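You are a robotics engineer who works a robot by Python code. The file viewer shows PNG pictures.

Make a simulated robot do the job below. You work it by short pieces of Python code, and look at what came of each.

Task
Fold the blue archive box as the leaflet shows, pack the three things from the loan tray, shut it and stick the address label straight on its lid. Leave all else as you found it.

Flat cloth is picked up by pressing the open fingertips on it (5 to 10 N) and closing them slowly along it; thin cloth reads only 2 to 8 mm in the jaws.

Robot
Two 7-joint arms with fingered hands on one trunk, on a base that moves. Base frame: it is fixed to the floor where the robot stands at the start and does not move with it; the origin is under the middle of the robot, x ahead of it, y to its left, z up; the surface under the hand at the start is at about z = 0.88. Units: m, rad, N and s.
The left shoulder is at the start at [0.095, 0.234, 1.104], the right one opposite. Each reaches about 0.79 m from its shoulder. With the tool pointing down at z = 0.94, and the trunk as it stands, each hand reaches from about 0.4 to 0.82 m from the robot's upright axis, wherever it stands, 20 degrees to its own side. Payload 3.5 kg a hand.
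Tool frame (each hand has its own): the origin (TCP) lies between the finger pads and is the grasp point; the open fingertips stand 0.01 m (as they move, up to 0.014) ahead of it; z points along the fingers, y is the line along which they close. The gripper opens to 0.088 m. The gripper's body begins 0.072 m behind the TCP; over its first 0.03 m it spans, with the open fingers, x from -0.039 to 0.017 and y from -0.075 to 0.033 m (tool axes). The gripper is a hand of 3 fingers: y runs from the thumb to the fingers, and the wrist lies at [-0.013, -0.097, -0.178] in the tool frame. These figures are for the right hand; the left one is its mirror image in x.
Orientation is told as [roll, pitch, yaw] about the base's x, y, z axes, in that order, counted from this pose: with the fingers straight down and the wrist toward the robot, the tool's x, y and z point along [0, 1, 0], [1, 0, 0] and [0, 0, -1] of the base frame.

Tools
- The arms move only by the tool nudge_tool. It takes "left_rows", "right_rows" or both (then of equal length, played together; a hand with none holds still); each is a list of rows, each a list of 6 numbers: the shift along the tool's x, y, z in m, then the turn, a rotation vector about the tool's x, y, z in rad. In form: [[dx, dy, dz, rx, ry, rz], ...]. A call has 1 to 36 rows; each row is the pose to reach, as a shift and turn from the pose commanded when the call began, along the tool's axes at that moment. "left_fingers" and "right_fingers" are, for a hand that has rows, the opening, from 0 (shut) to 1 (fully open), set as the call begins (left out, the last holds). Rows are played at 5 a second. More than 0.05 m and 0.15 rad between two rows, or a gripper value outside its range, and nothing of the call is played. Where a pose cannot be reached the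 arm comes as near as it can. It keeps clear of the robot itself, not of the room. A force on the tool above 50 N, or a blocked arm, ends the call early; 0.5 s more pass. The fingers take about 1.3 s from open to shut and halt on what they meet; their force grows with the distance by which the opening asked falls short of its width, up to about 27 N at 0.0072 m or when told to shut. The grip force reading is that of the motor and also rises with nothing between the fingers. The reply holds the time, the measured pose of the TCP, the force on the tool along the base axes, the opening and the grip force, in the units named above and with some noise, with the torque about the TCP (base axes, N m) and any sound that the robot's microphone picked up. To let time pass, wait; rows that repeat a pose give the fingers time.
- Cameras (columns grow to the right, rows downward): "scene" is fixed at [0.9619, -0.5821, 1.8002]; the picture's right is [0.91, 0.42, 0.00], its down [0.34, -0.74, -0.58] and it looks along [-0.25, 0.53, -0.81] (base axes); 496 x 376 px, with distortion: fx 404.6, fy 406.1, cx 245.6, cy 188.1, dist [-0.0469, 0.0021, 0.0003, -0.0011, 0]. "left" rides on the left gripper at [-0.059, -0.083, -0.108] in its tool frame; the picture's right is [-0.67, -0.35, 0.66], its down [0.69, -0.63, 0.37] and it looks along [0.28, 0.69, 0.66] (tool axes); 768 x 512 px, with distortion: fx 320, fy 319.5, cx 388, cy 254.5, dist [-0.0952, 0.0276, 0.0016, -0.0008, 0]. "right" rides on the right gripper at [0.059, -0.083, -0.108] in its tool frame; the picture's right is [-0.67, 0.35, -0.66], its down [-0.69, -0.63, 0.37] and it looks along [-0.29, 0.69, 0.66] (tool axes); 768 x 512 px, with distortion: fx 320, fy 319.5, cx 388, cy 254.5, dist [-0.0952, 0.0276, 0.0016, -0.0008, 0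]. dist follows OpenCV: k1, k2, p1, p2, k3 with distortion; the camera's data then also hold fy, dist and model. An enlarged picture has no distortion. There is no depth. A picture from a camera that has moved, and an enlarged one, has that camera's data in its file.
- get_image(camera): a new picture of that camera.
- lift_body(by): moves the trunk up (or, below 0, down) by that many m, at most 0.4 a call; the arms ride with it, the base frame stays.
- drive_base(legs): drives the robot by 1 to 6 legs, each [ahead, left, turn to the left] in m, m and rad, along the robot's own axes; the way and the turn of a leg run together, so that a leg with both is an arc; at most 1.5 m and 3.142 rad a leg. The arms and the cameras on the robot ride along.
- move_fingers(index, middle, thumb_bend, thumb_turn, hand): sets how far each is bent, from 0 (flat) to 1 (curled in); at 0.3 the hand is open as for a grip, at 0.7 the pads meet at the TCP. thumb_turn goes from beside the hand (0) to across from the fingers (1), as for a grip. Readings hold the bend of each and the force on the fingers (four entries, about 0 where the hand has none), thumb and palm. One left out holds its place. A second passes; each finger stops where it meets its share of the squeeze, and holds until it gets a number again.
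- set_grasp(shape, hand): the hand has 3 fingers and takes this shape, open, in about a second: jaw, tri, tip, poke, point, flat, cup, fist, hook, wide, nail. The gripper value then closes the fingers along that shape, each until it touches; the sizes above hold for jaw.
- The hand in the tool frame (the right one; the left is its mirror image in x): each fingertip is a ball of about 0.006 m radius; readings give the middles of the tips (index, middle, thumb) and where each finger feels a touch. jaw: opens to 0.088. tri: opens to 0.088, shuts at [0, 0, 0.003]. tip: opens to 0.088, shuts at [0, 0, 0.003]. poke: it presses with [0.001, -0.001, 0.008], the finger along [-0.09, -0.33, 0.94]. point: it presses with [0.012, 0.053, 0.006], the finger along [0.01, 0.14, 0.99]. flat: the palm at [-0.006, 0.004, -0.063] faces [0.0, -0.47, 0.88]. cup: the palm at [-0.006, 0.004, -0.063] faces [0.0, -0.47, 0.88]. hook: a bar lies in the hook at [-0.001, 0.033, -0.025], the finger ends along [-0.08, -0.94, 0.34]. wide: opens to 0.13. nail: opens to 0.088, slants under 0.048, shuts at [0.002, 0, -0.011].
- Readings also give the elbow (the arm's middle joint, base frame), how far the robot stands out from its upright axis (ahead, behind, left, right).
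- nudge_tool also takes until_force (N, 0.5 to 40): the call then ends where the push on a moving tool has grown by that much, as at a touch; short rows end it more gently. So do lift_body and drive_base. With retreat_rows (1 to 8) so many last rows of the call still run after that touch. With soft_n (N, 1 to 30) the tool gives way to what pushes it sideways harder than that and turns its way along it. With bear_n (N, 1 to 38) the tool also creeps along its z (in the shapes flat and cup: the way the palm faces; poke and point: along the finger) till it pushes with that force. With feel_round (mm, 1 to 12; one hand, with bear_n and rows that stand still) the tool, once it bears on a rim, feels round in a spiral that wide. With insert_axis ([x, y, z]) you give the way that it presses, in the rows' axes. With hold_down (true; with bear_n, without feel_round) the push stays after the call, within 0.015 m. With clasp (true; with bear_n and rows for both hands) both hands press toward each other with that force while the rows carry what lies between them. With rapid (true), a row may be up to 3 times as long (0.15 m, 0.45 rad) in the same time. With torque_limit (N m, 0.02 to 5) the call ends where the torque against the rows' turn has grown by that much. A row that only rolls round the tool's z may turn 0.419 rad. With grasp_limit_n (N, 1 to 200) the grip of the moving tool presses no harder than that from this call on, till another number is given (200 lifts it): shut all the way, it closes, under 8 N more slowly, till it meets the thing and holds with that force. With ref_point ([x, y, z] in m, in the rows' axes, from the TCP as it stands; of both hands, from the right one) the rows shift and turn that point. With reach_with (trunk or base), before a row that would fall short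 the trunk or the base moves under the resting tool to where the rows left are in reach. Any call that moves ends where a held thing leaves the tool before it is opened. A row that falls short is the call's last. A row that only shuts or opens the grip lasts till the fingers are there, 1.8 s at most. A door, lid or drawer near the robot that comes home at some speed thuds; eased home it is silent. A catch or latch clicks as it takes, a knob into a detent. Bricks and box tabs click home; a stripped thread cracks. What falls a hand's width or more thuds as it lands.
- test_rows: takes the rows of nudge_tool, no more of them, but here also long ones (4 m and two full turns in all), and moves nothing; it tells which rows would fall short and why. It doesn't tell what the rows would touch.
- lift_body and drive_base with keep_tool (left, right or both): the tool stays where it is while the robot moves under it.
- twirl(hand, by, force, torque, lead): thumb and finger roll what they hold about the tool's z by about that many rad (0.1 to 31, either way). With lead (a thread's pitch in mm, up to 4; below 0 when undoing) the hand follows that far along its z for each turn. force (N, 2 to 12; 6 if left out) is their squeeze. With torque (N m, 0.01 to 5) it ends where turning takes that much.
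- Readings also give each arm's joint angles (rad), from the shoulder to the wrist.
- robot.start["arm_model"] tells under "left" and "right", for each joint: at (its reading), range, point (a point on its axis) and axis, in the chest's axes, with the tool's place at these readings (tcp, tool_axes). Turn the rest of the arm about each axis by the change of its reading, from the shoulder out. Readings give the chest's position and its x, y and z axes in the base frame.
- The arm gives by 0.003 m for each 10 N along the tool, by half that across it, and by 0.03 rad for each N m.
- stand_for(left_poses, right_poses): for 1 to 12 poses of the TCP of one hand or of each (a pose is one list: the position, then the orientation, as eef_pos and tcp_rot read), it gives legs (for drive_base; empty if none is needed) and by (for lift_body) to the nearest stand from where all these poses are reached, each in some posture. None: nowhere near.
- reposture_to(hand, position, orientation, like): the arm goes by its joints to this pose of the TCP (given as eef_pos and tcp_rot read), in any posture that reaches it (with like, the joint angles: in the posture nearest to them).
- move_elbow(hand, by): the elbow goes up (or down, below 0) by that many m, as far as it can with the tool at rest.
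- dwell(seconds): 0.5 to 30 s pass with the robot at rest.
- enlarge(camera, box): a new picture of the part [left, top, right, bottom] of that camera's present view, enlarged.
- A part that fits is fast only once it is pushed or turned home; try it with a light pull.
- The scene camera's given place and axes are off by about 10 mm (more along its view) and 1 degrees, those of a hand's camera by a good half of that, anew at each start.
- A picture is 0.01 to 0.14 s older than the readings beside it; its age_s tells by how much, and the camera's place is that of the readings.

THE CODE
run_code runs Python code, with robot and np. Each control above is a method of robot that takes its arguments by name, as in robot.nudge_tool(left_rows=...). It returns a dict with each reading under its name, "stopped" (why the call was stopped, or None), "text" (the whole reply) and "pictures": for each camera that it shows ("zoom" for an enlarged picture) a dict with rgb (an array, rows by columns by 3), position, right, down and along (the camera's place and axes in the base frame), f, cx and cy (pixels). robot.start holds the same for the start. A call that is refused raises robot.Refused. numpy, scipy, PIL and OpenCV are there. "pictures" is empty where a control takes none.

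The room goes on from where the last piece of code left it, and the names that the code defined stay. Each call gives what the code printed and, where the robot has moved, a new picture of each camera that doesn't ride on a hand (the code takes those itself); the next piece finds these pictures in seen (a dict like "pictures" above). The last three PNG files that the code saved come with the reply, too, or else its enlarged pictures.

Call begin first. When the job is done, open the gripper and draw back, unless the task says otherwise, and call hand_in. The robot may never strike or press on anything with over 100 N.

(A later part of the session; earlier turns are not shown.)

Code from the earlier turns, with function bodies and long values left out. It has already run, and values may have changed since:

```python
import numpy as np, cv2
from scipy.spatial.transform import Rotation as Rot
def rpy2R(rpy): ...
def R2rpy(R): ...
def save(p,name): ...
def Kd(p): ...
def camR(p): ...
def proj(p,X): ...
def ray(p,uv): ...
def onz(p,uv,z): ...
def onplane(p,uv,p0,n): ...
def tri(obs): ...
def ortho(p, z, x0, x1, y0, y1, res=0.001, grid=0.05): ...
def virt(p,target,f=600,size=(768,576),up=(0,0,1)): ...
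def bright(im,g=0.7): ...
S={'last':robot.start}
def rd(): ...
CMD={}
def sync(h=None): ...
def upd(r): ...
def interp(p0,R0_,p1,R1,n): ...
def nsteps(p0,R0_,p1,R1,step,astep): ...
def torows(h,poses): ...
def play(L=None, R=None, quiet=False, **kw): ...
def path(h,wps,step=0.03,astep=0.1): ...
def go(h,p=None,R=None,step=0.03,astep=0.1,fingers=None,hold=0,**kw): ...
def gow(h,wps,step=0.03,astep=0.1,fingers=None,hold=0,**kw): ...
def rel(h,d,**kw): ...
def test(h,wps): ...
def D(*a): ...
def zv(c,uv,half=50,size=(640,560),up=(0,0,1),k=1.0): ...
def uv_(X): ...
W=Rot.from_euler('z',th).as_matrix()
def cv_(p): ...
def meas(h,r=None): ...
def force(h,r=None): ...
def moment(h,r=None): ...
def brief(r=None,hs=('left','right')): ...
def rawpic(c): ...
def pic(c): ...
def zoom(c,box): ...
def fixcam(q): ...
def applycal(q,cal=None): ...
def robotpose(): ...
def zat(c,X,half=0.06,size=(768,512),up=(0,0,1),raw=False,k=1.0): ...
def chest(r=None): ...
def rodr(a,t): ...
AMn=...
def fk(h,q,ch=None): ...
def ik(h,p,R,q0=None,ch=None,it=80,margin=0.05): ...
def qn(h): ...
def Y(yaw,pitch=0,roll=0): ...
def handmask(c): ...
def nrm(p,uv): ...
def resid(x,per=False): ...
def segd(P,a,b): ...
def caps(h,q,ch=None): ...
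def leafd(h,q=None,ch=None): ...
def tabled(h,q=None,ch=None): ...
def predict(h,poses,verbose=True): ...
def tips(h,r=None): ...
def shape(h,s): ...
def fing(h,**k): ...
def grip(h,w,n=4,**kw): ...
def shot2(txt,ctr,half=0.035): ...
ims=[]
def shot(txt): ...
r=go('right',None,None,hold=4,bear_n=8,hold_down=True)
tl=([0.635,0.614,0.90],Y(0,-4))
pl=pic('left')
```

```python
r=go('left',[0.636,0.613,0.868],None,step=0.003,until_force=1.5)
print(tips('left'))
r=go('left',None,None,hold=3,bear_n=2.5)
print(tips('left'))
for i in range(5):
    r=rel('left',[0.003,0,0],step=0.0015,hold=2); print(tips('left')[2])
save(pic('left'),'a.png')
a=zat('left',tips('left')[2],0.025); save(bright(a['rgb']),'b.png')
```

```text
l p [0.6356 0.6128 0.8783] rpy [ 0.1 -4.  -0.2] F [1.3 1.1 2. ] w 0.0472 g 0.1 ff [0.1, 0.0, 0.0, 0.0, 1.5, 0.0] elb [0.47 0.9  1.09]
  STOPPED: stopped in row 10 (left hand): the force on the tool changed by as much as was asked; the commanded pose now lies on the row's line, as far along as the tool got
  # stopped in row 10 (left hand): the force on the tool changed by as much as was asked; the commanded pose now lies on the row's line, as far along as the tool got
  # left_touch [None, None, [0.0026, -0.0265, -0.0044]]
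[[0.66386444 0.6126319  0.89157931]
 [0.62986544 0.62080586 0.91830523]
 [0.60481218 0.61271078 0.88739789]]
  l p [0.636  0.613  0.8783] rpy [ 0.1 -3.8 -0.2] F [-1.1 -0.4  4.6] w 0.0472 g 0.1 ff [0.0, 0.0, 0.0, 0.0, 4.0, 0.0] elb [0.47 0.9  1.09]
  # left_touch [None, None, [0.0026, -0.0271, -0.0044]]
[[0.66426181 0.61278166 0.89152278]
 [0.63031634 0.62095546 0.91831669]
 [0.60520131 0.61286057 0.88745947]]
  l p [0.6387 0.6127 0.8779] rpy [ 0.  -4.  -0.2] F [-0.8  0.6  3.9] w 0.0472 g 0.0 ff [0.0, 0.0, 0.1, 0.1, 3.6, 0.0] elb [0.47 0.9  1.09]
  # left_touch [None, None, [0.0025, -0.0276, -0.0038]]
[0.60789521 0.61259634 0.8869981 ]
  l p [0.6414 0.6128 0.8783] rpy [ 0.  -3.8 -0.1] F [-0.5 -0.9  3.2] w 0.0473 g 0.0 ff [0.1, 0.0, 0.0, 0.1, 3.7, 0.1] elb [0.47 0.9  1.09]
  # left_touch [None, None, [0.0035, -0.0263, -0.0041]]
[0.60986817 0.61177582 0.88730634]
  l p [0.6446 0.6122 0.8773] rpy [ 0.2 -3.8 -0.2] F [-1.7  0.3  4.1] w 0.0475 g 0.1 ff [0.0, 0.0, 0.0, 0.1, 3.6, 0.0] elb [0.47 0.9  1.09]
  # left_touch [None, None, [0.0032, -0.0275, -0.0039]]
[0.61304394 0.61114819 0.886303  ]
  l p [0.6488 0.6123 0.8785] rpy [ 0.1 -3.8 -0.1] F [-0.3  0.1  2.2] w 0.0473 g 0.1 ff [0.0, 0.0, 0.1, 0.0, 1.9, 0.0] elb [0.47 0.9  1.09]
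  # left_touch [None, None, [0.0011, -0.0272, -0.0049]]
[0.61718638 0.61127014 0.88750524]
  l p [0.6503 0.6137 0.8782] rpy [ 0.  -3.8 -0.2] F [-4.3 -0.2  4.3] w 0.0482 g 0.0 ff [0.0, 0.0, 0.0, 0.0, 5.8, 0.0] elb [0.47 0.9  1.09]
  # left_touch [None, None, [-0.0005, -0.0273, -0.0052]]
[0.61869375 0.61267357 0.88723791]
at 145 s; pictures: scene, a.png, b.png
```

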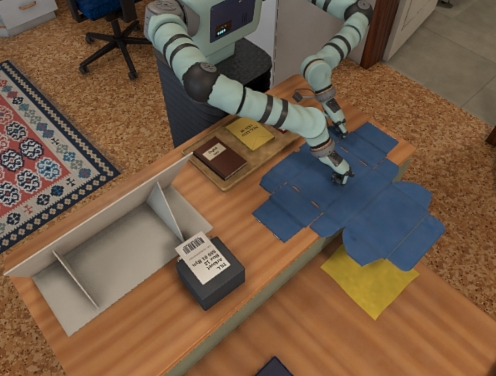

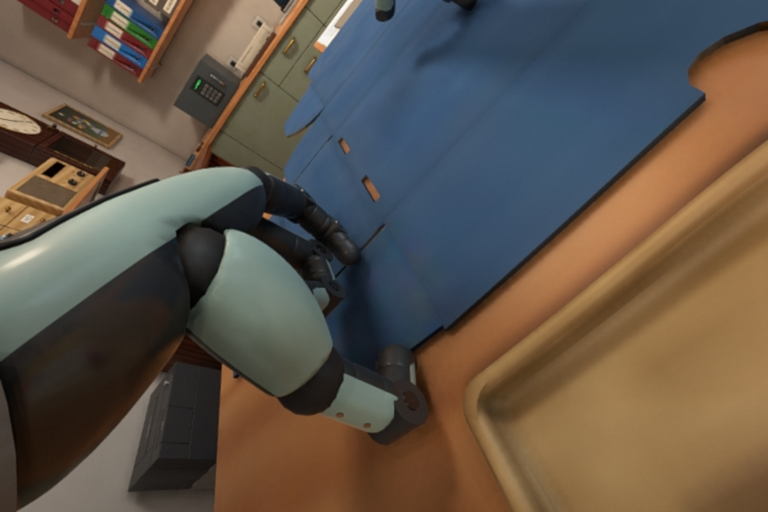

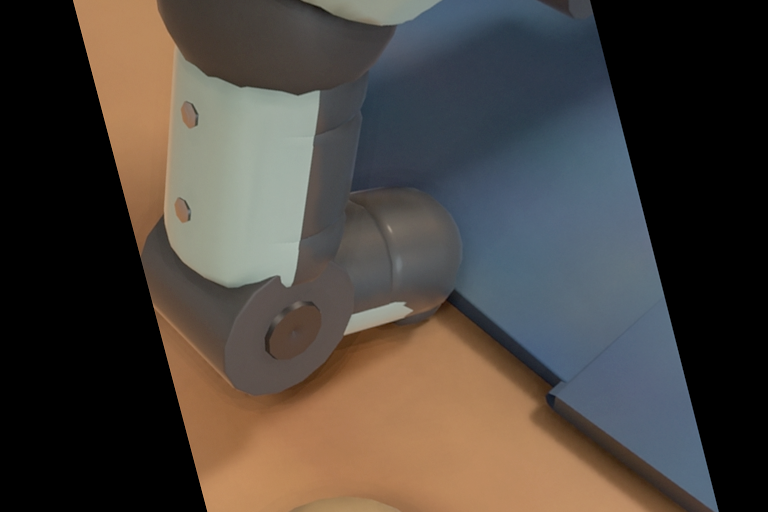

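```python
brief()
for i in range(4):
    r=rel('left',[0.0004,0,0.002],step=0.001,hold=2); print(tips('left')[2])
pl=pic('left'); save(pl,'a.png')
a=zat('left',tips('left')[2]+[0,-0.01,0],0.03); save(bright(a['rgb']),'b.png')
z=zoom('scene',[230,100,460,290]); save(ortho(z,0.882,0.55,1.12,0.18,0.9,0.0008),'c.png')
```

```text
l p [0.6503 0.6137 0.8782] rpy [ 0.  -3.8 -0.2] F [-4.3 -0.2  4.3] w 0.0482 g 0.0 ff [0.0, 0.0, 0.0, 0.0, 5.8, 0.0] elb [0.47 0.9  1.09]
  r p [0.7799 0.4696 0.888 ] rpy [ 0.   0.  10.1] F [2.9 1.5 6.7] w 0.0002 g 0.1 ff [7.0, 0.0, 0.0, 0.1, 0.1, 0.1] elb [0.48 0.27 1.17]
  # left_touch [None, None, [-0.0005, -0.0273, -0.0052]]
  # right_touch [[0.0065, -0.0073, 0.0048], None, None]
  l p [0.6516 0.6131 0.8792] rpy [ 0.  -4.  -0.2] F [-2.2  0.3  0.5] w 0.0471 g 0.1 ff [0.0, 0.0, 0.0, 0.1, 2.4, 0.0] elb [0.47 0.9  1.09]
  # left_touch [None, None, [0.0003, -0.0261, -0.004]]
[0.62046921 0.61285065 0.88817765]
  l p [0.6526 0.614  0.8818] rpy [ 0.  -4.  -0.2] F [-2.   0.8 -0.2] w 0.0471 g 0.1 ff [0.0, 0.0, 0.0, 0.1, 1.8, 0.0] elb [0.47 0.9  1.09]
  # left_touch [None, None, [-0.0011, -0.0275, -0.004]]
[0.62073431 0.6139117  0.89062273]
  l p [0.6522 0.6121 0.8825] rpy [-0.  -4.  -0.1] F [-1.8 -0.9 -0.3] w 0.0471 g 0.1 ff [0.0, 0.0, 0.0, 0.0, 2.4, 0.0] elb [0.47 0.9  1.09]
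  # left_touch [None, None, [0.0032, -0.0265, -0.0043]]
[0.62139129 0.61225018 0.89169786]
  l p [0.6527 0.6132 0.883 ] rpy [ 0.  -4.  -0.2] F [ 0.9 -0.5  0.1] w 0.0473 g 0.1 ff [0.0, 0.1, 0.0, 0.0, 0.0, 0.0] elb [0.48 0.9  1.09]
[0.62192646 0.61339069 0.89219786]
at 152 s; pictures: scene, a.png, b.png, c.png
```

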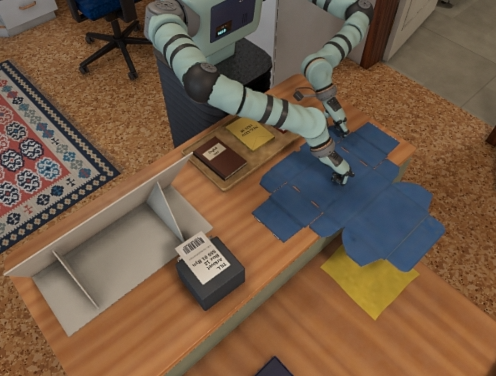

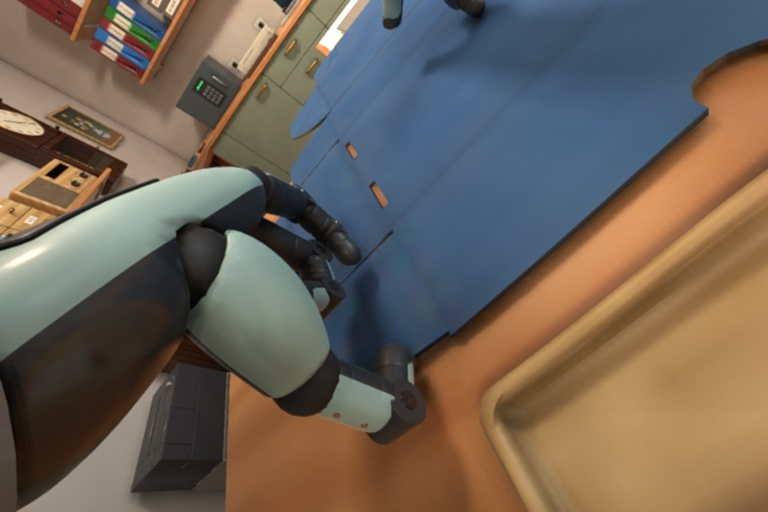

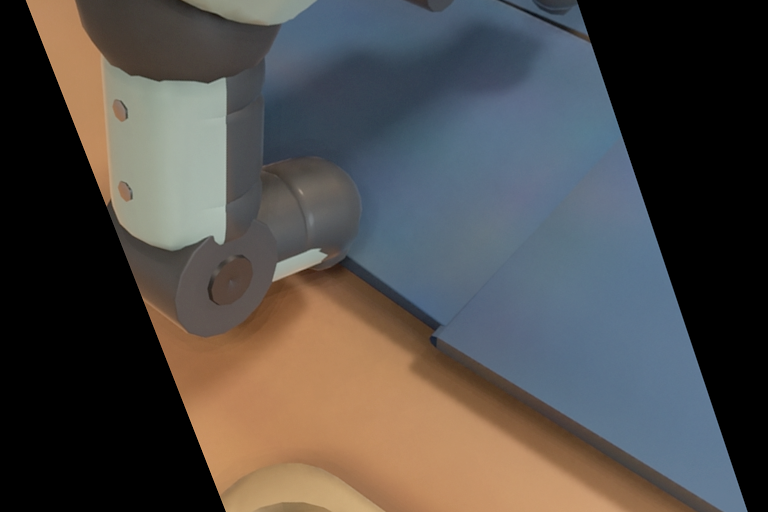

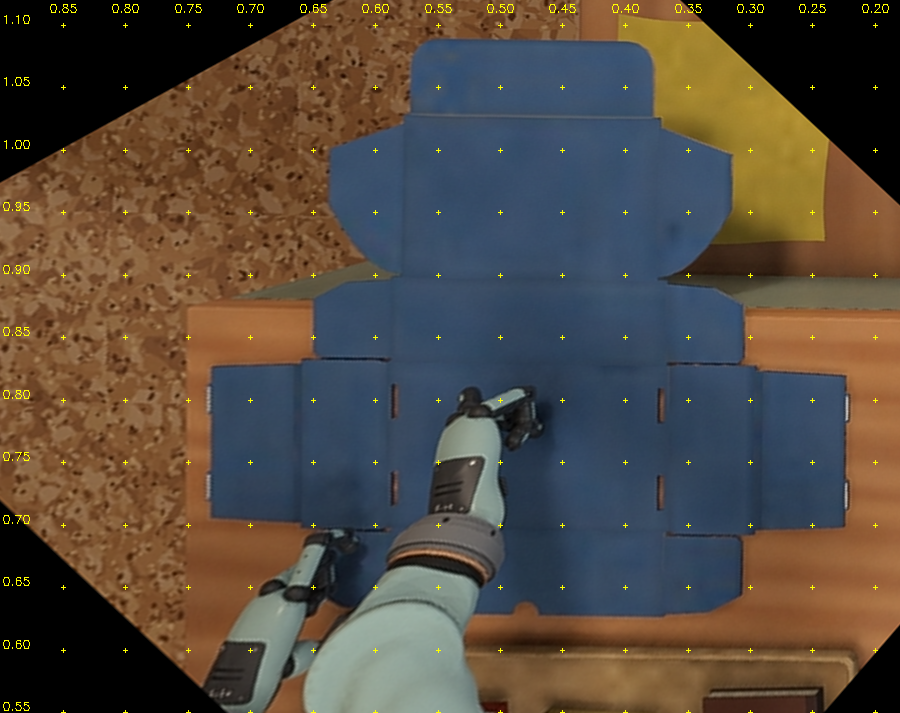

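```python
go('left',[0.62,0.63,0.93],None,quiet=True)
grip('left',0.35,quiet=True)
rel('right',[0,0,0.04],quiet=True)
shape('right','jaw'); grip('right',0.9,n=6,quiet=True); print(S['last']['right_fingertips'])
tg=([0.775,0.525,0.905],Y(55,-1)); predict('right',path('right',[tg])); print(test('right',[tg]))
go('right',*tg); print(leafd('right'))
r=go('right',[0.775,0.525,0.875],None,step=0.003,until_force=2.0)
r=go('right',None,None,hold=4,bear_n=12,hold_down=True); print(tips('right'),leafd('right'))
print(S['last']['left_fingertips'])
```

```text
[[-0.0027, 0.0549, -0.001], [-0.0098, 0.0471, 0.0028], [0.0186, 0.0386, -0.0284]]
  pred right leaf (0.116, 'fore') table (0.081, 'hand') err 0.1173 q [ 1.79  0.84 -1.84  1.31 -1.74  0.46 -3.  ]
right hand would fall short: row 1 (row 1: joint 7 at its end (1 is at the shoulder); short by 0.029 m and 0.384 rad; another posture of the arm reaches the last pose; with reach_with the robot looks for a place from which the rows are in reach)
right fingertips at the last pose, as now bent (base frame): [[0.96, 0.225, 0.898], [0.957, 0.214, 0.894], [0.935, 0.232, 0.925]]
  !off right 0.0274 0.389
  r p [0.7754 0.498  0.9099] rpy [-0.1 -0.5 32.7] F [-1.1  0.3 -0.4] w 0.0354 g 0.0 ff [0.0, 0.0, 0.0, 0.0, 0.1, 0.0] elb [0.48 0.27 1.2 ]
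  # right hand out of reach, approached as far as the arm can: row 5 (row 5: joint 7 at its end (1 is at the shoulder); short by 0.007 m and 0.087 rad)
(0.134, 'fore')
  r p [0.7755 0.5114 0.8929] rpy [-0.1 -0.5 32.6] F [ 0.1 -1.   0.3] w 0.0346 g 0.1 ff [0.1, 0.2, 0.0, 0.0, 0.0, 0.0] elb [0.48 0.29 1.18]
  STOPPED: stopped in row 10 (right hand): the force on the tool changed by as much as was asked; the commanded pose now lies on the row's line, as far along as the tool got
  # stopped in row 10 (right hand): the force on the tool changed by as much as was asked; the commanded pose now lies on the row's line, as far along as the tool got
  r p [0.7768 0.512  0.8911] rpy [-0.2 -1.8 32.6] F [-2.3 -1.9 13.3] w 0.0348 g 0.1 ff [0.0, 13.9, 0.0, 0.0, 0.0, 0.0] elb [0.48 0.29 1.18]
  # right_touch [None, [-0.0068, 0.0455, 0.0096], None]
[[0.82349265 0.54564966 0.89507145]
 [0.81952237 0.52931815 0.88983898]
 [0.80198988 0.54388689 0.91945204]] (0.142, 'fore')
[[-0.0012, 0.0211, -0.0098], [0.0069, -0.0023, -0.0389], [-0.0001, -0.0217, -0.0114]]
at 170 s; pictures: scene
```

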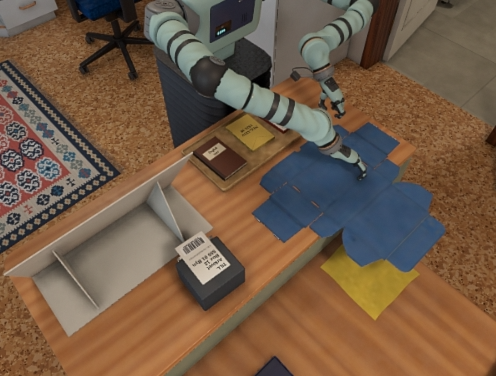

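```python
go('right',[0.74,0.47,0.96],Y(15,0),quiet=True)
shape('right','flat'); r=upd(robot.dwell(seconds=1.0)); print(r['right_fingertips'])
shape('right','jaw'); r=upd(robot.dwell(seconds=1.5)); print(r['right_fingertips'])
rng=np.random.default_rng(0)
def sols(h,p,R,n=40,ch=None):
    m=AMn[h]; out=[]
    for i in range(n):
        q0=rng.uniform(m['rng'][:,0],m['rng'][:,1]); q0[:4]=[rng.uniform(0.5,2.2),rng.uniform(0.2,1.5),rng.uniform(-2.2,0.2),rng.uniform(1,2)]
        q,e=ik(h,np.array(p,float),R,q0,ch=ch,it=50)
        if e<1e-3: out.append(q)
    return out
for h,p in (('right',[0.74,0.52,0.90]),('left',[0.74,0.64,0.90])):
  for yaw in (0,40,70):
    R=Y(yaw if h=='right' else -yaw,0)
    ss=sols(h,p,R,30)
    print(h,yaw,len(ss))
    for br in (1,-1):
        b=[q for q in ss if q[5]*br>0]
        b.sort(key=lambda q:fk(h,q)[2][3][2])
        for q in b[::max(1,len(b)//3)]: print('   ',np.round(q,2),'elb',fk(h,q)[2][3].round(2))
```

```text
[[0.0082, 0.078, -0.0178], [-0.0094, 0.089, -0.0162], [0.0342, 0.0474, -0.0395]]
[[0.0039, 0.0496, 0.0024], [-0.0082, 0.0496, 0.0032], [0.0003, -0.0502, 0.0011]]
right 0 23
    [ 0.94 -0.09 -0.02  1.39  2.38  1.85  2.85] elb [0.4  0.42 0.95]
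    [ 0.95 -0.17  0.09  1.39  2.3   1.83  2.77] elb [0.4  0.44 0.95]
    [ 1.5   0.66 -1.36  1.42 -2.64  1.35 -2.27] elb [0.48 0.27 1.13]
    [ 2.18  0.38 -2.52  1.4  -1.76  0.45 -1.58] elb [0.47 0.4  1.28]
    [ 0.95  0.02 -0.15  1.4   0.55 -1.87  1.  ] elb [0.41 0.39 0.95]
    [ 1.14  0.44 -0.73  1.41  1.01 -1.72  1.41] elb [0.45 0.3  1.02]
    [ 1.57  0.67 -1.47  1.42  1.29 -1.28  1.66] elb [0.48 0.28 1.14]
    [ 2.18  0.38 -2.52  1.4   1.61 -0.45  1.79] elb [0.47 0.4  1.28]
right 40 20
    [ 1.08 -0.28  0.55  1.32  2.46  1.89  1.81] elb [0.41 0.47 0.98]
    [ 1.13  0.53 -0.68  1.32 -2.58  1.38  2.81] elb [0.45 0.27 1.02]
    [ 2.09 -0.33  2.5   1.32  1.73  1.18  1.28] elb [0.43 0.55 1.19]
    [ 2.1   0.5  -2.51  1.32  0.13  0.2   2.24] elb [0.48 0.36 1.27]
    [ 0.99 -0.03  0.14  1.31  0.86 -1.85  0.14] elb [0.42 0.4  0.96]
    [ 1.39  0.73 -1.21  1.33  1.55 -0.99  0.5 ] elb [0.47 0.25 1.11]
    [ 1.6   0.76 -1.56  1.33  1.68 -0.75  0.49] elb [0.48 0.25 1.16]
right 70 26
    [ 1.15 -0.05  0.4   1.03  2.81  2.05  1.39] elb [0.44 0.41 1.  ]
    [ 1.31 -0.24  0.91  1.04  2.32  2.11  1.1 ] elb [0.44 0.47 1.03]
    [ 1.45  0.66 -1.26  1.05 -1.54  1.08  2.14] elb [0.48 0.27 1.11]
    [ 1.98  0.49 -2.49  1.03  0.17  0.75  1.46] elb [0.49 0.35 1.23]
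    [ 1.11  0.2  -0.07  1.03  1.41 -1.84 -0.26] elb [0.45 0.35 1.  ]
    [ 1.19  0.44 -0.55  1.03  1.71 -1.53 -0.26] elb [0.46 0.3  1.03]
    [ 1.76  0.66 -1.91  1.05  2.81 -0.78 -0.78] elb [0.49 0.29 1.19]
left 0 16
    [ 0.97 -0.22  0.1   1.35  2.26  1.8   2.8 ] elb [0.39 0.72 0.95]
    [ 1.63  0.62 -1.54  1.38 -2.51  1.25 -2.15] elb [0.49 0.88 1.15]
    [ 1.83  0.59 -1.86  1.38 -2.27  1.02 -1.94] elb [0.49 0.86 1.2 ]
    [ 2.18  0.32 -2.52  1.36 -1.68  0.46 -1.62] elb [0.47 0.77 1.28]
    [ 0.97 -0.06 -0.11  1.35  0.46 -1.85  0.98] elb [0.41 0.76 0.95]
    [ 1.   -0.35  0.28  1.35  0.06 -1.73  0.62] elb [0.38 0.69 0.96]
    [ 1.5   0.6  -1.34  1.38  1.26 -1.38  1.64] elb [0.48 0.89 1.12]
    [ 2.18  0.33 -2.5   1.36  1.68 -0.47  1.76] elb [0.47 0.77 1.27]
left 40 21
    [ 1.   -0.06  0.13  1.28  2.81  1.82  2.14] elb [0.42 0.77 0.96]
    [ 1.21  0.54 -0.82  1.29 -2.49  1.29  2.92] elb [0.46 0.9  1.04]
    [ 1.23  0.56 -0.86  1.29 -2.44  1.26  2.95] elb [0.46 0.91 1.05]
    [ 1.79  0.68 -1.88  1.3  -1.57  0.54 -2.95] elb [0.48 0.89 1.2 ]
    [ 1.09 -0.3   0.52  1.29  0.5  -1.85 -0.1 ] elb [0.4  0.7  0.98]
    [ 1.57  0.71 -1.48  1.3   1.64 -0.82  0.53] elb [0.48 0.91 1.15]
    [ 1.88  0.64 -2.04  1.3   1.99 -0.42  0.37] elb [0.48 0.87 1.22]
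    [ 2.06  0.51 -2.4   1.29  2.81 -0.21 -0.28] elb [0.48 0.83 1.26]
left 70 26
    [ 1.17 -0.08  0.4   1.    2.81  2.01  1.43] elb [0.44 0.76 1.  ]
    [ 1.36 -0.29  1.01  1.01  2.26  2.04  1.12] elb [0.44 0.7  1.04]
    [ 1.98  0.44 -2.48  1.01  0.16  0.74  1.51] elb [0.49 0.82 1.23]
    [ 1.99  0.43 -2.52  1.01  0.22  0.75  1.47] elb [0.49 0.81 1.23]
    [ 1.16 -0.05  0.33  1.    1.06 -1.99 -0.35] elb [0.44 0.76 1.  ]
    [ 1.4   0.58 -1.1   1.02  2.04 -1.17 -0.34] elb [0.48 0.89 1.09]
    [ 1.94  0.49 -2.36  1.01 -2.79 -0.72 -1.15] elb [0.49 0.83 1.22]
    [ 1.99  0.43 -2.51  1.01 -2.53 -0.75 -1.27] elb [0.49 0.81 1.23]
at 178 s; pictures: scene
```

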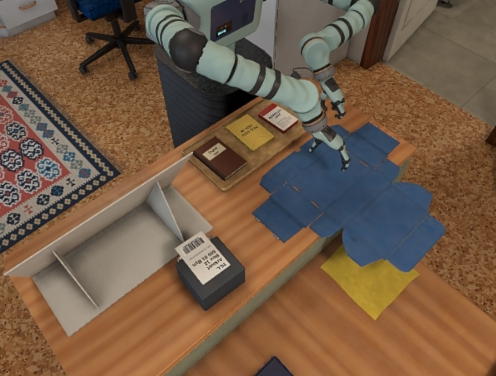

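```python
go('left',[0.55,0.90,1.08],Y(0,0),quiet=True)
go('right',[0.60,0.45,1.20],Y(10,0),quiet=True); brief()
def repost(h,p,R,like):
    r=upd(robot.reposture_to(hand=h,position=list(map(float,W@np.array(p))),orientation=list(map(float,R2rpy(W@R))),like=list(map(float,like)))); sync(); brief(r,(h,)); print(r[h+'_joint angles']); return r
q,e=ik('right',np.array([0.60,0.45,1.20]),Y(10,0),[1.9,0.9,-1.3,1.8,1.5,-1.8,1.6]); print(q.round(2),e)
r=repost('right',[0.60,0.45,1.20],Y(10,0),q)
```

```text
l p [0.5491 0.9025 1.0781] rpy [-0.2 -0.3 -0.2] F [0.1 0.6 0.9] w 0.0306 g 0.0 ff [0.0, 0.0, 0.0, 0.0, 0.1, 0.1] elb [0.24 1.11 1.25]
  r p [0.606  0.4525 1.1981] rpy [-0.2  1.2 10. ] F [-0.4  0.3 -0.1] w 0.0824 g 0.0 ff [0.0, 0.0, 0.0, 0.1, 0.0, 0.0] elb [0.34 0.2  1.38]
[ 1.97  1.22 -1.14  1.91  2.11 -1.79  1.56] 0.00011291088598382765
  r p [0.6015 0.4506 1.1998] rpy [ 0.3  0.1 10. ] F [ 0.2 -0.1 -0.1] w 0.0819 g 0.1 ff [0.0, 0.0, 0.0, 0.0, 0.0, 0.0] elb [0.39 0.17 1.29]
[2.005, 1.236, -1.162, 1.916, 2.121, -1.775, 1.562]
at 188 s; pictures: scene
```

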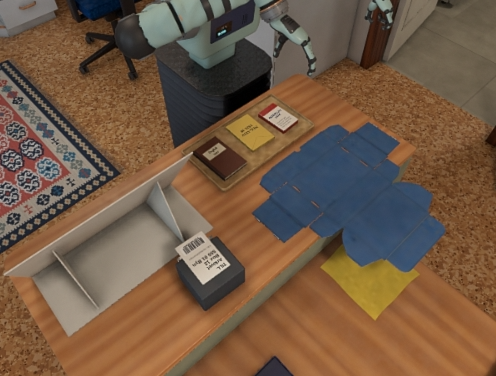

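```python
lib6=r'''
class Unsafe(Exception): pass
def check(h,ps,minleaf=0.025):
    k=max(1,int(np.ceil(len(ps)/30))); sub=ps[k-1::k]
    if not sub or sub[-1] is not ps[-1]: sub=sub+[ps[-1]]
    t=test(h,sub)
    if not t.startswith('every'): raise Unsafe(t[:400])
    d,e=predict(h,sub,verbose=False)
    if d<minleaf and d<leafd(h)[0]-0.002: raise Unsafe('leaflet %.3f'%d)
def gow(h,wps,step=0.03,astep=0.1,fingers=None,hold=0,chk=True,**kw):
    ps=path(h,wps,step,astep)
    if chk: check(h,ps)
    ps+=[ps[-1]]*hold
    if fingers is not None: kw[h+'_fingers']=fingers
    r=play(**{('L' if h=='left' else 'R'):ps},**kw)
    if leafd(h)[0]<0.04: print('  !leaflet',leafd(h))
    return r
def wait(s=1.0): return upd(robot.dwell(seconds=s))
def touchdown(h,dz=0.03,f=2.0,step=0.003):
    r=go(h,CMD[h][0]-[0,0,dz],None,step=step,until_force=f,quiet=True); return r
'''
open('lib6.py','w').write(lib6); exec(lib6)
_brief=brief
def brief(r=None,hs=('left','right')):
    r=r or S['last']
    for h in hs:
        p,R=meas(h,r)
        t=r.get(h+'_touch'); ts=''
        if t: ts=' touch '+str([None if x is None else np.round(p+R@np.array(x),4).tolist() for x in t])
        ff=r[h+'_finger forces']
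        print(' ',h[0],'p',np.round(p,4),'rpy',np.round(np.degrees(R2rpy(R)),1),'F',np.round(force(h,r),1),'w',r[h+'_width'],'ff',[ff[0],ff[1],ff[4],ff[5]],ts)
    if r.get('stopped'): print('  STOPPED:',r['stopped'][:110])
    known=('time','left_','right_','trunk travel','robot x','stands','chest','left joints allow','right joints allow','stopped in')
    for ln in r['text'].split('\n'):
        if not ln.startswith(known): print('  #',ln)
pr=pic('right'); save(ortho(pr,0.882,0.55,1.12,0.18,0.9,0.0008),'a.png')
gow('right',[([0.72,0.50,1.0],Y(40,0)),([0.77,0.525,0.91],Y(55,-1))]); print(leafd('right'),S['last']['right_joint angles'])
touchdown('right')
r=go('right',None,None,hold=4,bear_n=12,hold_down=True); print(tips('right'),leafd('right'))
```

```text
r p [0.7691 0.5206 0.91  ] rpy [-0.2 -0.7 54.8] F [-0.5 -0.   0.5] w 0.0819 ff [0.0, 0.0, 0.0, 0.0] 
(0.119, 'fore') [1.37, 0.6, -0.995, 1.042, 1.806, -1.141, -0.049]
  r p [0.7704 0.5222 0.8907] rpy [-0.2 -0.9 54.9] F [-0.6 -0.1  0.6] w 0.0818 ff [0.1, 0.4, 0.0, 0.1]  touch [None, [0.8057, 0.5617, 0.8817], None]
  STOPPED: stopped in row 8 (right hand): the force on the tool changed by as much as was asked; the commanded pose now l
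  r p [0.7703 0.5236 0.8911] rpy [-0.5 -1.7 54.8] F [-2.3 -1.8 11.6] w 0.0813 ff [0.1, 10.0, 1.4, 0.0]  touch [None, [0.8063, 0.5621, 0.8834], [0.7411, 0.482, 0.8837]]
[[0.79456195 0.56592512 0.89041901]
 [0.80568273 0.55947077 0.88945489]
 [0.74122709 0.4827815  0.88849236]] (0.12, 'fore')
at 195 s; pictures: scene, a.png
```

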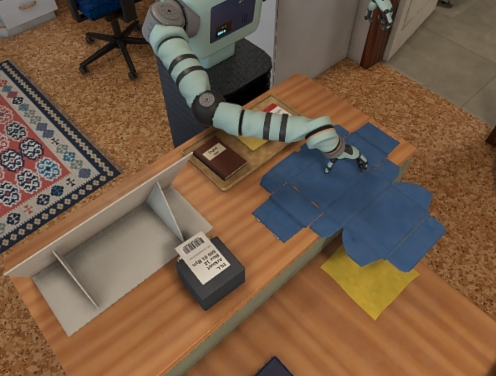

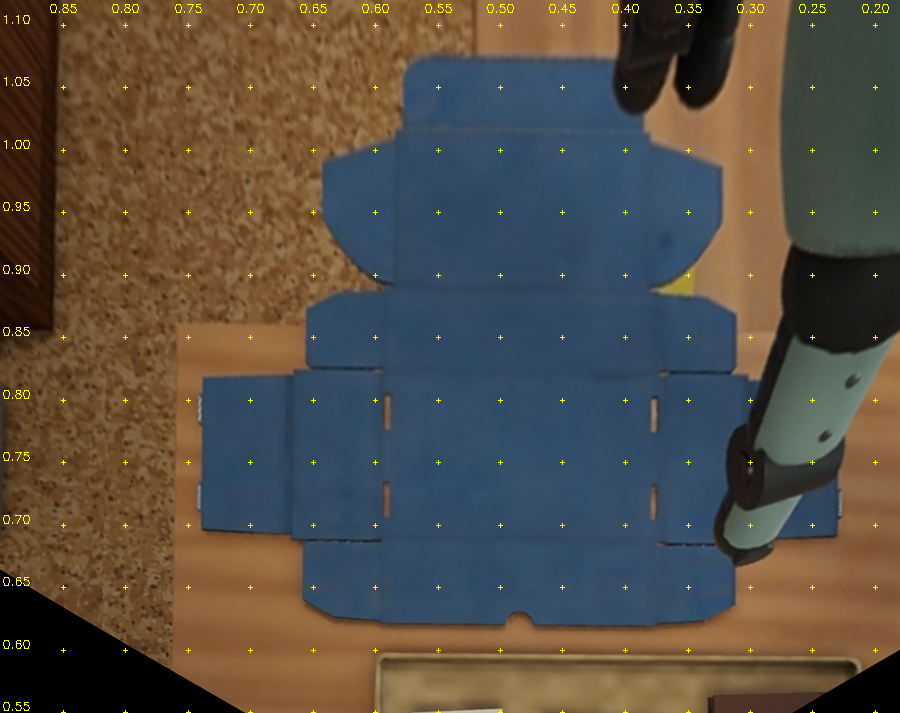

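```python
fing('left',index=1.0); wait(1.0); print(S['last']['left_fingertips'])
gow('left',[([0.62,0.66,0.96],Y(0,0)),([0.626,0.616,0.895],Y(0,0))])
touchdown('left',f=1.5)
for i in range(3):
    r=go('left',None,None,hold=2,bear_n=2.5,quiet=True); 
    print(tips('left')[2].round(4), r['left_touch'][2], r['left_fingertips'][2], force('left').round(1))
a=zat('left',tips('left')[2]+[0,-0.005,0],0.025); save(bright(a['rgb']),'b.png')
save(pic('right'),'a.png')
```

```text
[[-0.0047, -0.0045, -0.0492], [0.0069, -0.0023, -0.0389], [-0.0001, -0.0217, -0.0114]]
  l p [0.6276 0.6171 0.8966] rpy [ 0.1 -0.2 -0. ] F [-0.1 -0.  -0.6] w 0.0262 ff [0.0, 0.1, 0.0, 0.1] 
  l p [0.6286 0.6167 0.8744] rpy [ 0.1 -0.2 -0. ] F [ 0.7 -0.5  0.7] w 0.0261 ff [0.0, 0.1, 0.4, 0.0]  touch [None, None, [0.6091, 0.6129, 0.8794]]
  STOPPED: stopped in row 9 (left hand): the force on the tool changed by as much as was asked; the commanded pose now li
[0.6063 0.6164 0.8867] [-0.0031, -0.0221, -0.0059] [-0.0001, -0.0217, -0.0114] [-0.8  0.6  2.3]
[0.6063 0.6164 0.8867] [-0.0031, -0.0225, -0.0063] [-0.0001, -0.0217, -0.0114] [-0.2 -0.2  2.6]
[0.6063 0.6164 0.8867] [-0.0024, -0.0222, -0.0053] [-0.0001, -0.0217, -0.0114] [ 0.5 -0.1  2.7]
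at 209 s; pictures: scene, b.png, a.png
```

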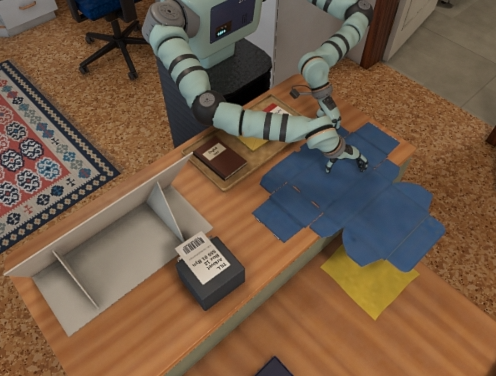

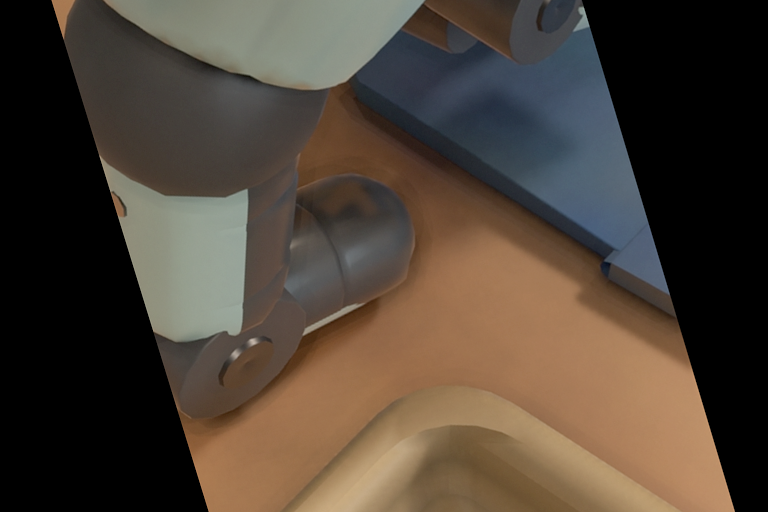

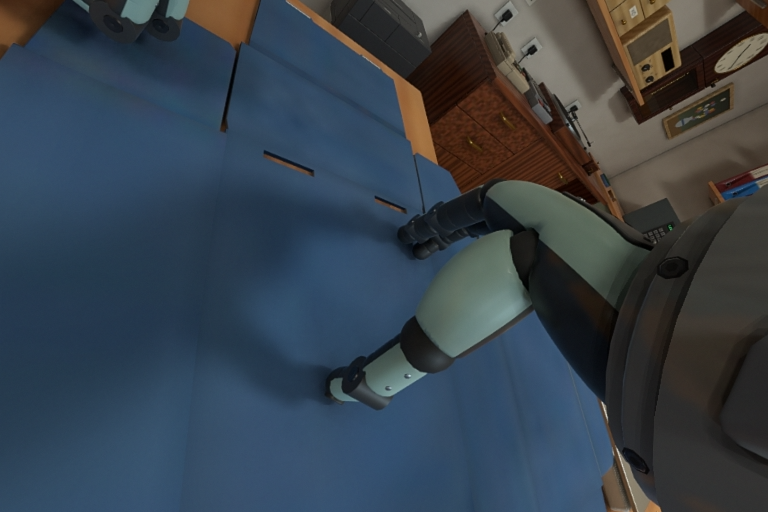

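```python
def th_(h='left'):
    r=S['last']; t=r.get(h+'_touch'); tt=None
    if t and t[2] is not None: tt=(np.array(t[2])-np.array(r[h+'_fingertips'][2])).round(4)
    print('thumb',tips(h)[2].round(4),'F',force(h).round(1),'ff',r[h+'_finger forces'][4],'touch rel',tt)
rel('left',[0.009,0,0],step=0.003,hold=2,quiet=True); th_()
for i in range(6):
    r=rel('left',[0.0015,0,0],step=0.0015,hold=2,quiet=True); th_()
    if force('left')[0]<-5.5: break
a=zat('left',tips('left')[2]+[0,-0.005,0],0.025); save(bright(a['rgb']),'b.png')
```

```text
thumb [0.6153 0.6159 0.8863] F [-0.9  0.5  2.5] ff 3.1 touch rel [-0.0038  0.0002  0.0047]
thumb [0.6166 0.6173 0.8863] F [-1.3 -1.   2.9] ff 2.8 touch rel [-0.0039 -0.0002  0.0056]
thumb [0.6158 0.6158 0.8861] F [-1.1  0.2  3.4] ff 2.9 touch rel [-0.0028  0.0012  0.0056]
thumb [0.6188 0.6144 0.8848] F [-0.9  0.5  2.3] ff 2.7 touch rel [-0.0029  0.0005  0.0049]
thumb [0.6194 0.6157 0.8863] F [-0.7  0.7  2.4] ff 3.3 touch rel [-0.0021  0.0001  0.0057]
thumb [0.6212 0.6156 0.8858] F [-1.3  1.1  2.2] ff 3.8 touch rel [-0.0029  0.0024  0.0063]
thumb [0.623  0.6154 0.888 ] F [-4.3  0.3  2.9] ff 6.5 touch rel [-0.0008  0.0038  0.0047]
at 216 s; pictures: scene, b.png
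```

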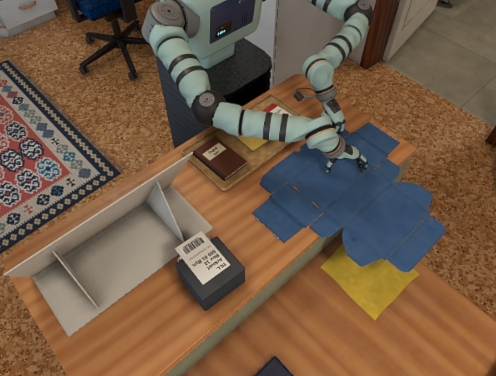

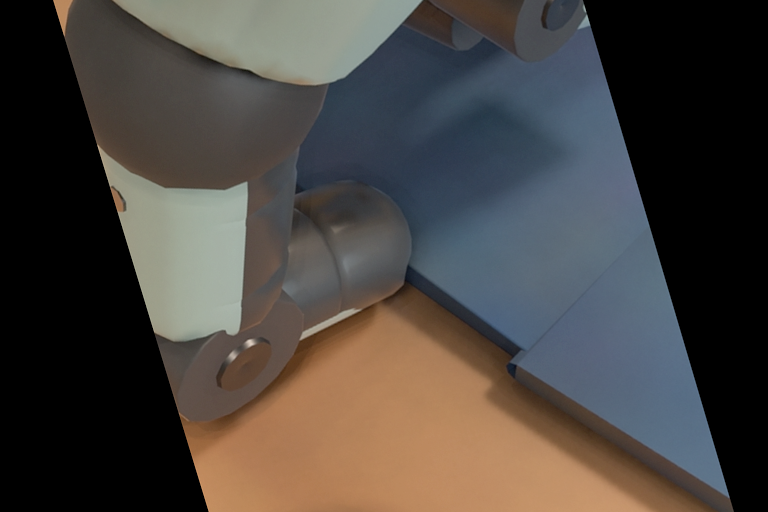

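```python
r=rel('left',[0,0,0.004],step=0.0005,bear_n=5,insert_axis=[0,1,0]); th_()
a=zat('left',tips('left')[2]+[0,-0.01,0],0.03); save(bright(a['rgb']),'a.png')
if force('left')[0]<-2.5:
    r=rel('left',[0,0,0.008],step=0.001,bear_n=5,insert_axis=[0,1,0]); th_()
    a=zat('left',tips('left')[2]+[0,-0.01,0],0.03); save(bright(a['rgb']),'b.png')
save(pic('left'),'c.png')
```

```text
l p [0.6459 0.6156 0.8764] rpy [ 0.1 -0.2 -0.2] F [-3.8  1.8 -0.2] w 0.0276 ff [0.0, 0.0, 5.8, 0.0]  touch [None, None, [0.6268, 0.615, 0.8833]]
thumb [0.6219 0.615  0.8873] F [-3.8  1.8 -0.2] ff 5.8 touch rel [0.0001 0.0049 0.004 ]
  l p [0.6474 0.6155 0.8858] rpy [ 0.1 -0.2 -0.2] F [-4.6  0.1 -0.9] w 0.0278 ff [0.0, 0.1, 4.2, 0.0]  touch [None, None, [0.627, 0.6188, 0.8903]]
thumb [0.6233 0.6149 0.8967] F [-4.6  0.1 -0.9] ff 4.2 touch rel [0.0039 0.0036 0.0064]
at 223 s; pictures: scene, a.png, b.png, c.png
```

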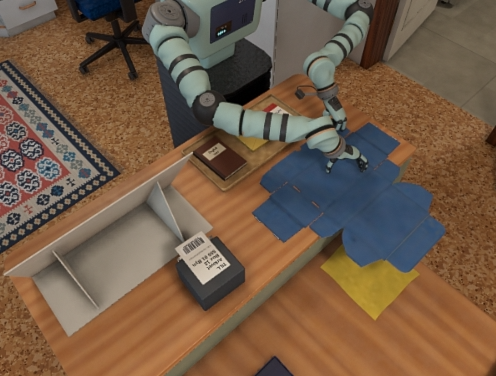

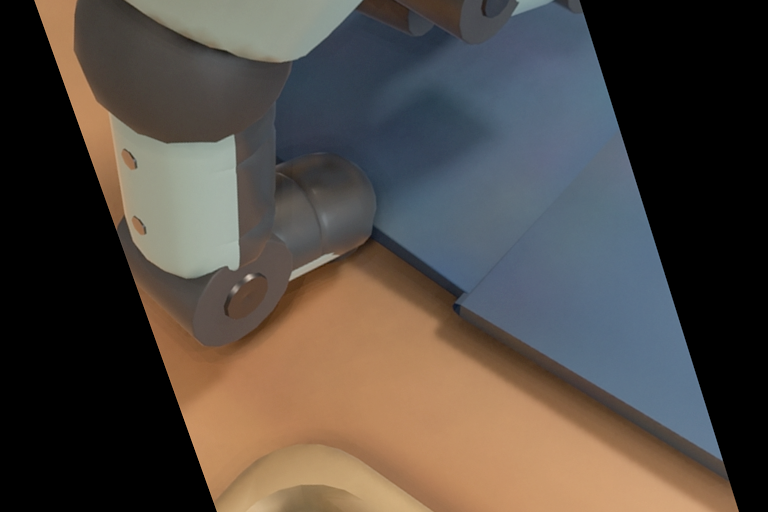

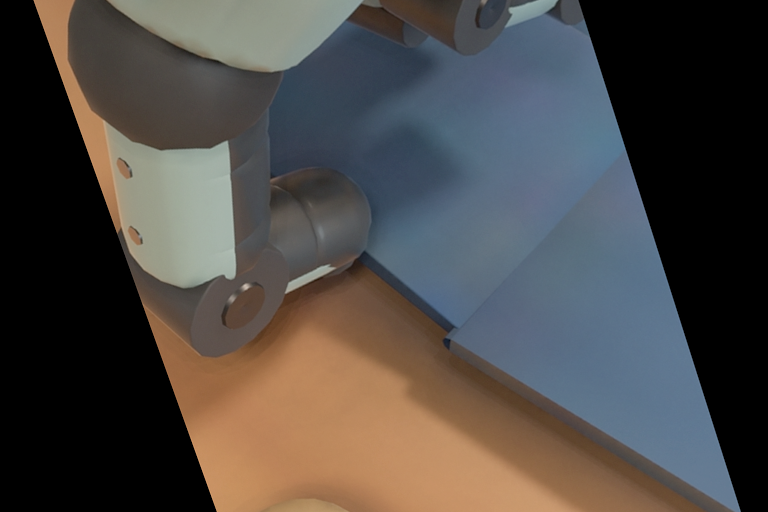

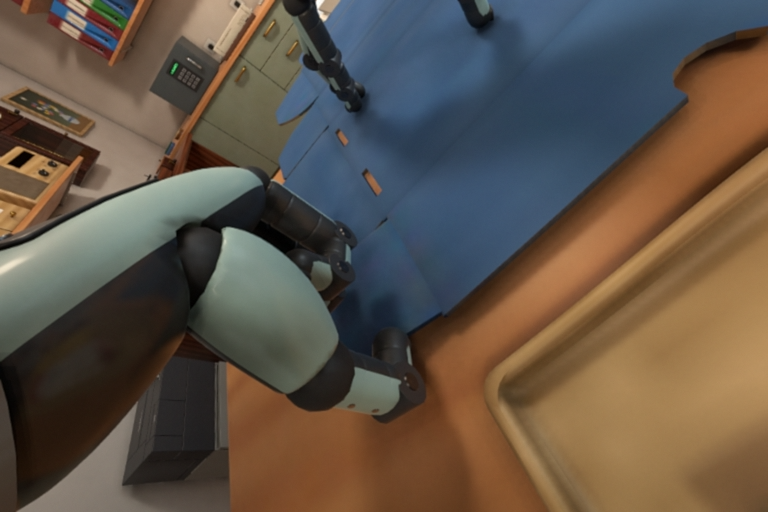

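```python
r=rel('left',[0.002,0,0.010],step=0.001,bear_n=3.5,insert_axis=[0,1,0]); th_()
if force('left')[0]<-1.5:
    r=rel('left',[0.004,0,0.010],step=0.001,bear_n=2.5,insert_axis=[0,1,0]); th_()
save(pic('left'),'a.png')
z=zoom('scene',[250,100,400,230]); save(z,'b.png')
save(pic('right'),'c.png')
```

```text
l p [0.6549 0.6167 0.8966] rpy [ 0.1 -0.2 -0.1] F [-0.3  0.5  0.3] w 0.0263 ff [0.0, 0.1, 0.0, 0.0] 
thumb [0.6324 0.6163 0.9082] F [-0.3  0.5  0.3] ff 0.0 touch rel None
at 228 s; pictures: scene, a.png, b.png, c.png
```

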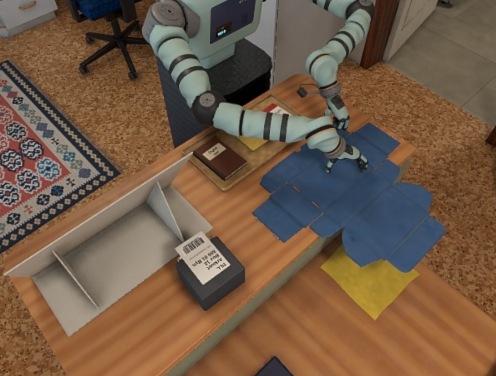

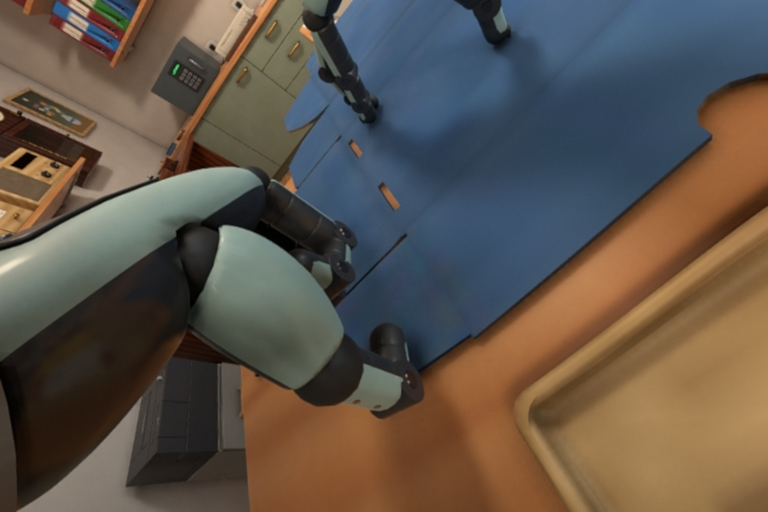

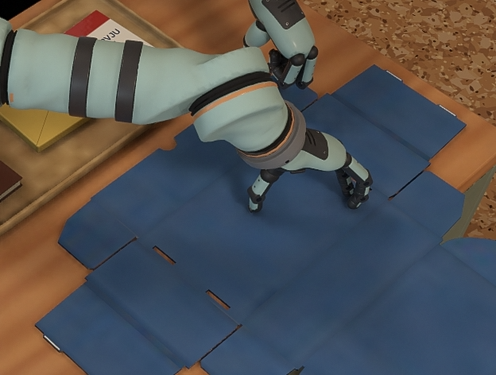

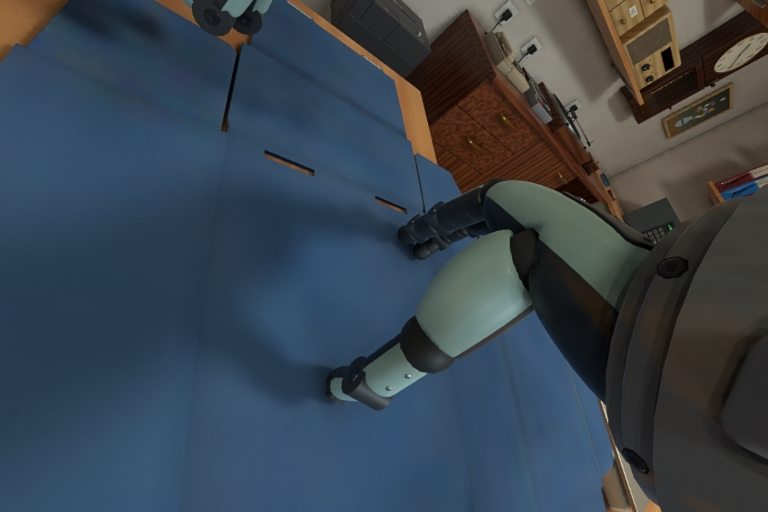

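```python
lib7=r'''
def Rax(ax,deg): 
    ax=np.array(ax,float); return Rot.from_rotvec(ax/np.linalg.norm(ax)*np.radians(deg)).as_matrix()
def tipl(h,i): return np.array(S['last'][h+'_fingertips'][i])
def at(h,loc,X,R):
    # tcp position such that the tool-frame point loc lies at X
    return (np.array(X,float)-R@np.array(loc),R)
def ptpath(h,loc,wps,step=0.003,astep=0.04):
    p,R=CMD[h]; X=p+R@loc; out=[]
    for X1,R1 in wps:
        X1=X if X1 is None else np.array(X1,float); R1=R if R1 is None else R1
        for x,r in interp(X,R,X1,R1,nsteps(X,R,X1,R1,step,astep)): out.append((x-r@loc,r))
        X,R=X1,R1
    return out
def ptgo(h,loc,wps,step=0.02,astep=0.08,hold=0,chk=True,fingers=None,**kw):
    ps=ptpath(h,np.array(loc,float),wps,step,astep)
    if chk: check(h,ps)
    ps+=[ps[-1]]*hold
    if fingers is not None: kw[h+'_fingers']=fingers
    r=play(**{('L' if h=='left' else 'R'):ps},**kw)
    if leafd(h)[0]<0.04: print('  !leaflet',leafd(h))
    return r
def ptnow(h,loc): return CMD[h][0]+CMD[h][1]@np.array(loc)
'''
open('lib7.py','w').write(lib7); exec(lib7)
go('left',[0.62,0.63,0.92],None,quiet=True)
sync('right'); rel('right',[0,0,0.02],quiet=True)
go('right',[0.735,0.53,0.905],Y(70,-2),quiet=True); print(leafd('right'),S['last']['right_joint angles'])
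touchdown('right')
r=go('right',None,None,hold=4,bear_n=16,hold_down=True); print(tips('right'),leafd('right'))
pl=pic('left'); save(ortho(pl,0.882,0.55,0.75,0.5,0.72,0.0003,grid=0.01*2),'b.png')
save(pic('right'),'a.png')
```

```text
(0.111, 'fore') [1.304, 0.602, -0.925, 1.105, 1.944, -1.26, -0.286]
  r p [0.734  0.5311 0.8909] rpy [ 0.5 -1.3 70.3] F [ 0.  -0.1  1. ] w 0.0881 ff [0.0, 0.0, 0.2, 0.1] 
  STOPPED: stopped in row 5 (right hand): the force on the tool changed by as much as was asked; the commanded pose now l
  r p [0.7344 0.5302 0.8901] rpy [ 0.1 -2.1 70.2] F [-0.4 -2.1 16.2] w 0.0873 ff [0.1, 10.3, 6.1, 0.0]  touch [None, [0.7603, 0.5768, 0.8829], [0.7169, 0.4827, 0.8832]]
[[0.74643202 0.57744446 0.88975618]
 [0.7594203  0.57425938 0.88997986]
 [0.71723601 0.48254136 0.88757565]] (0.114, 'fore')
at 236 s; pictures: scene, b.png, a.png
```

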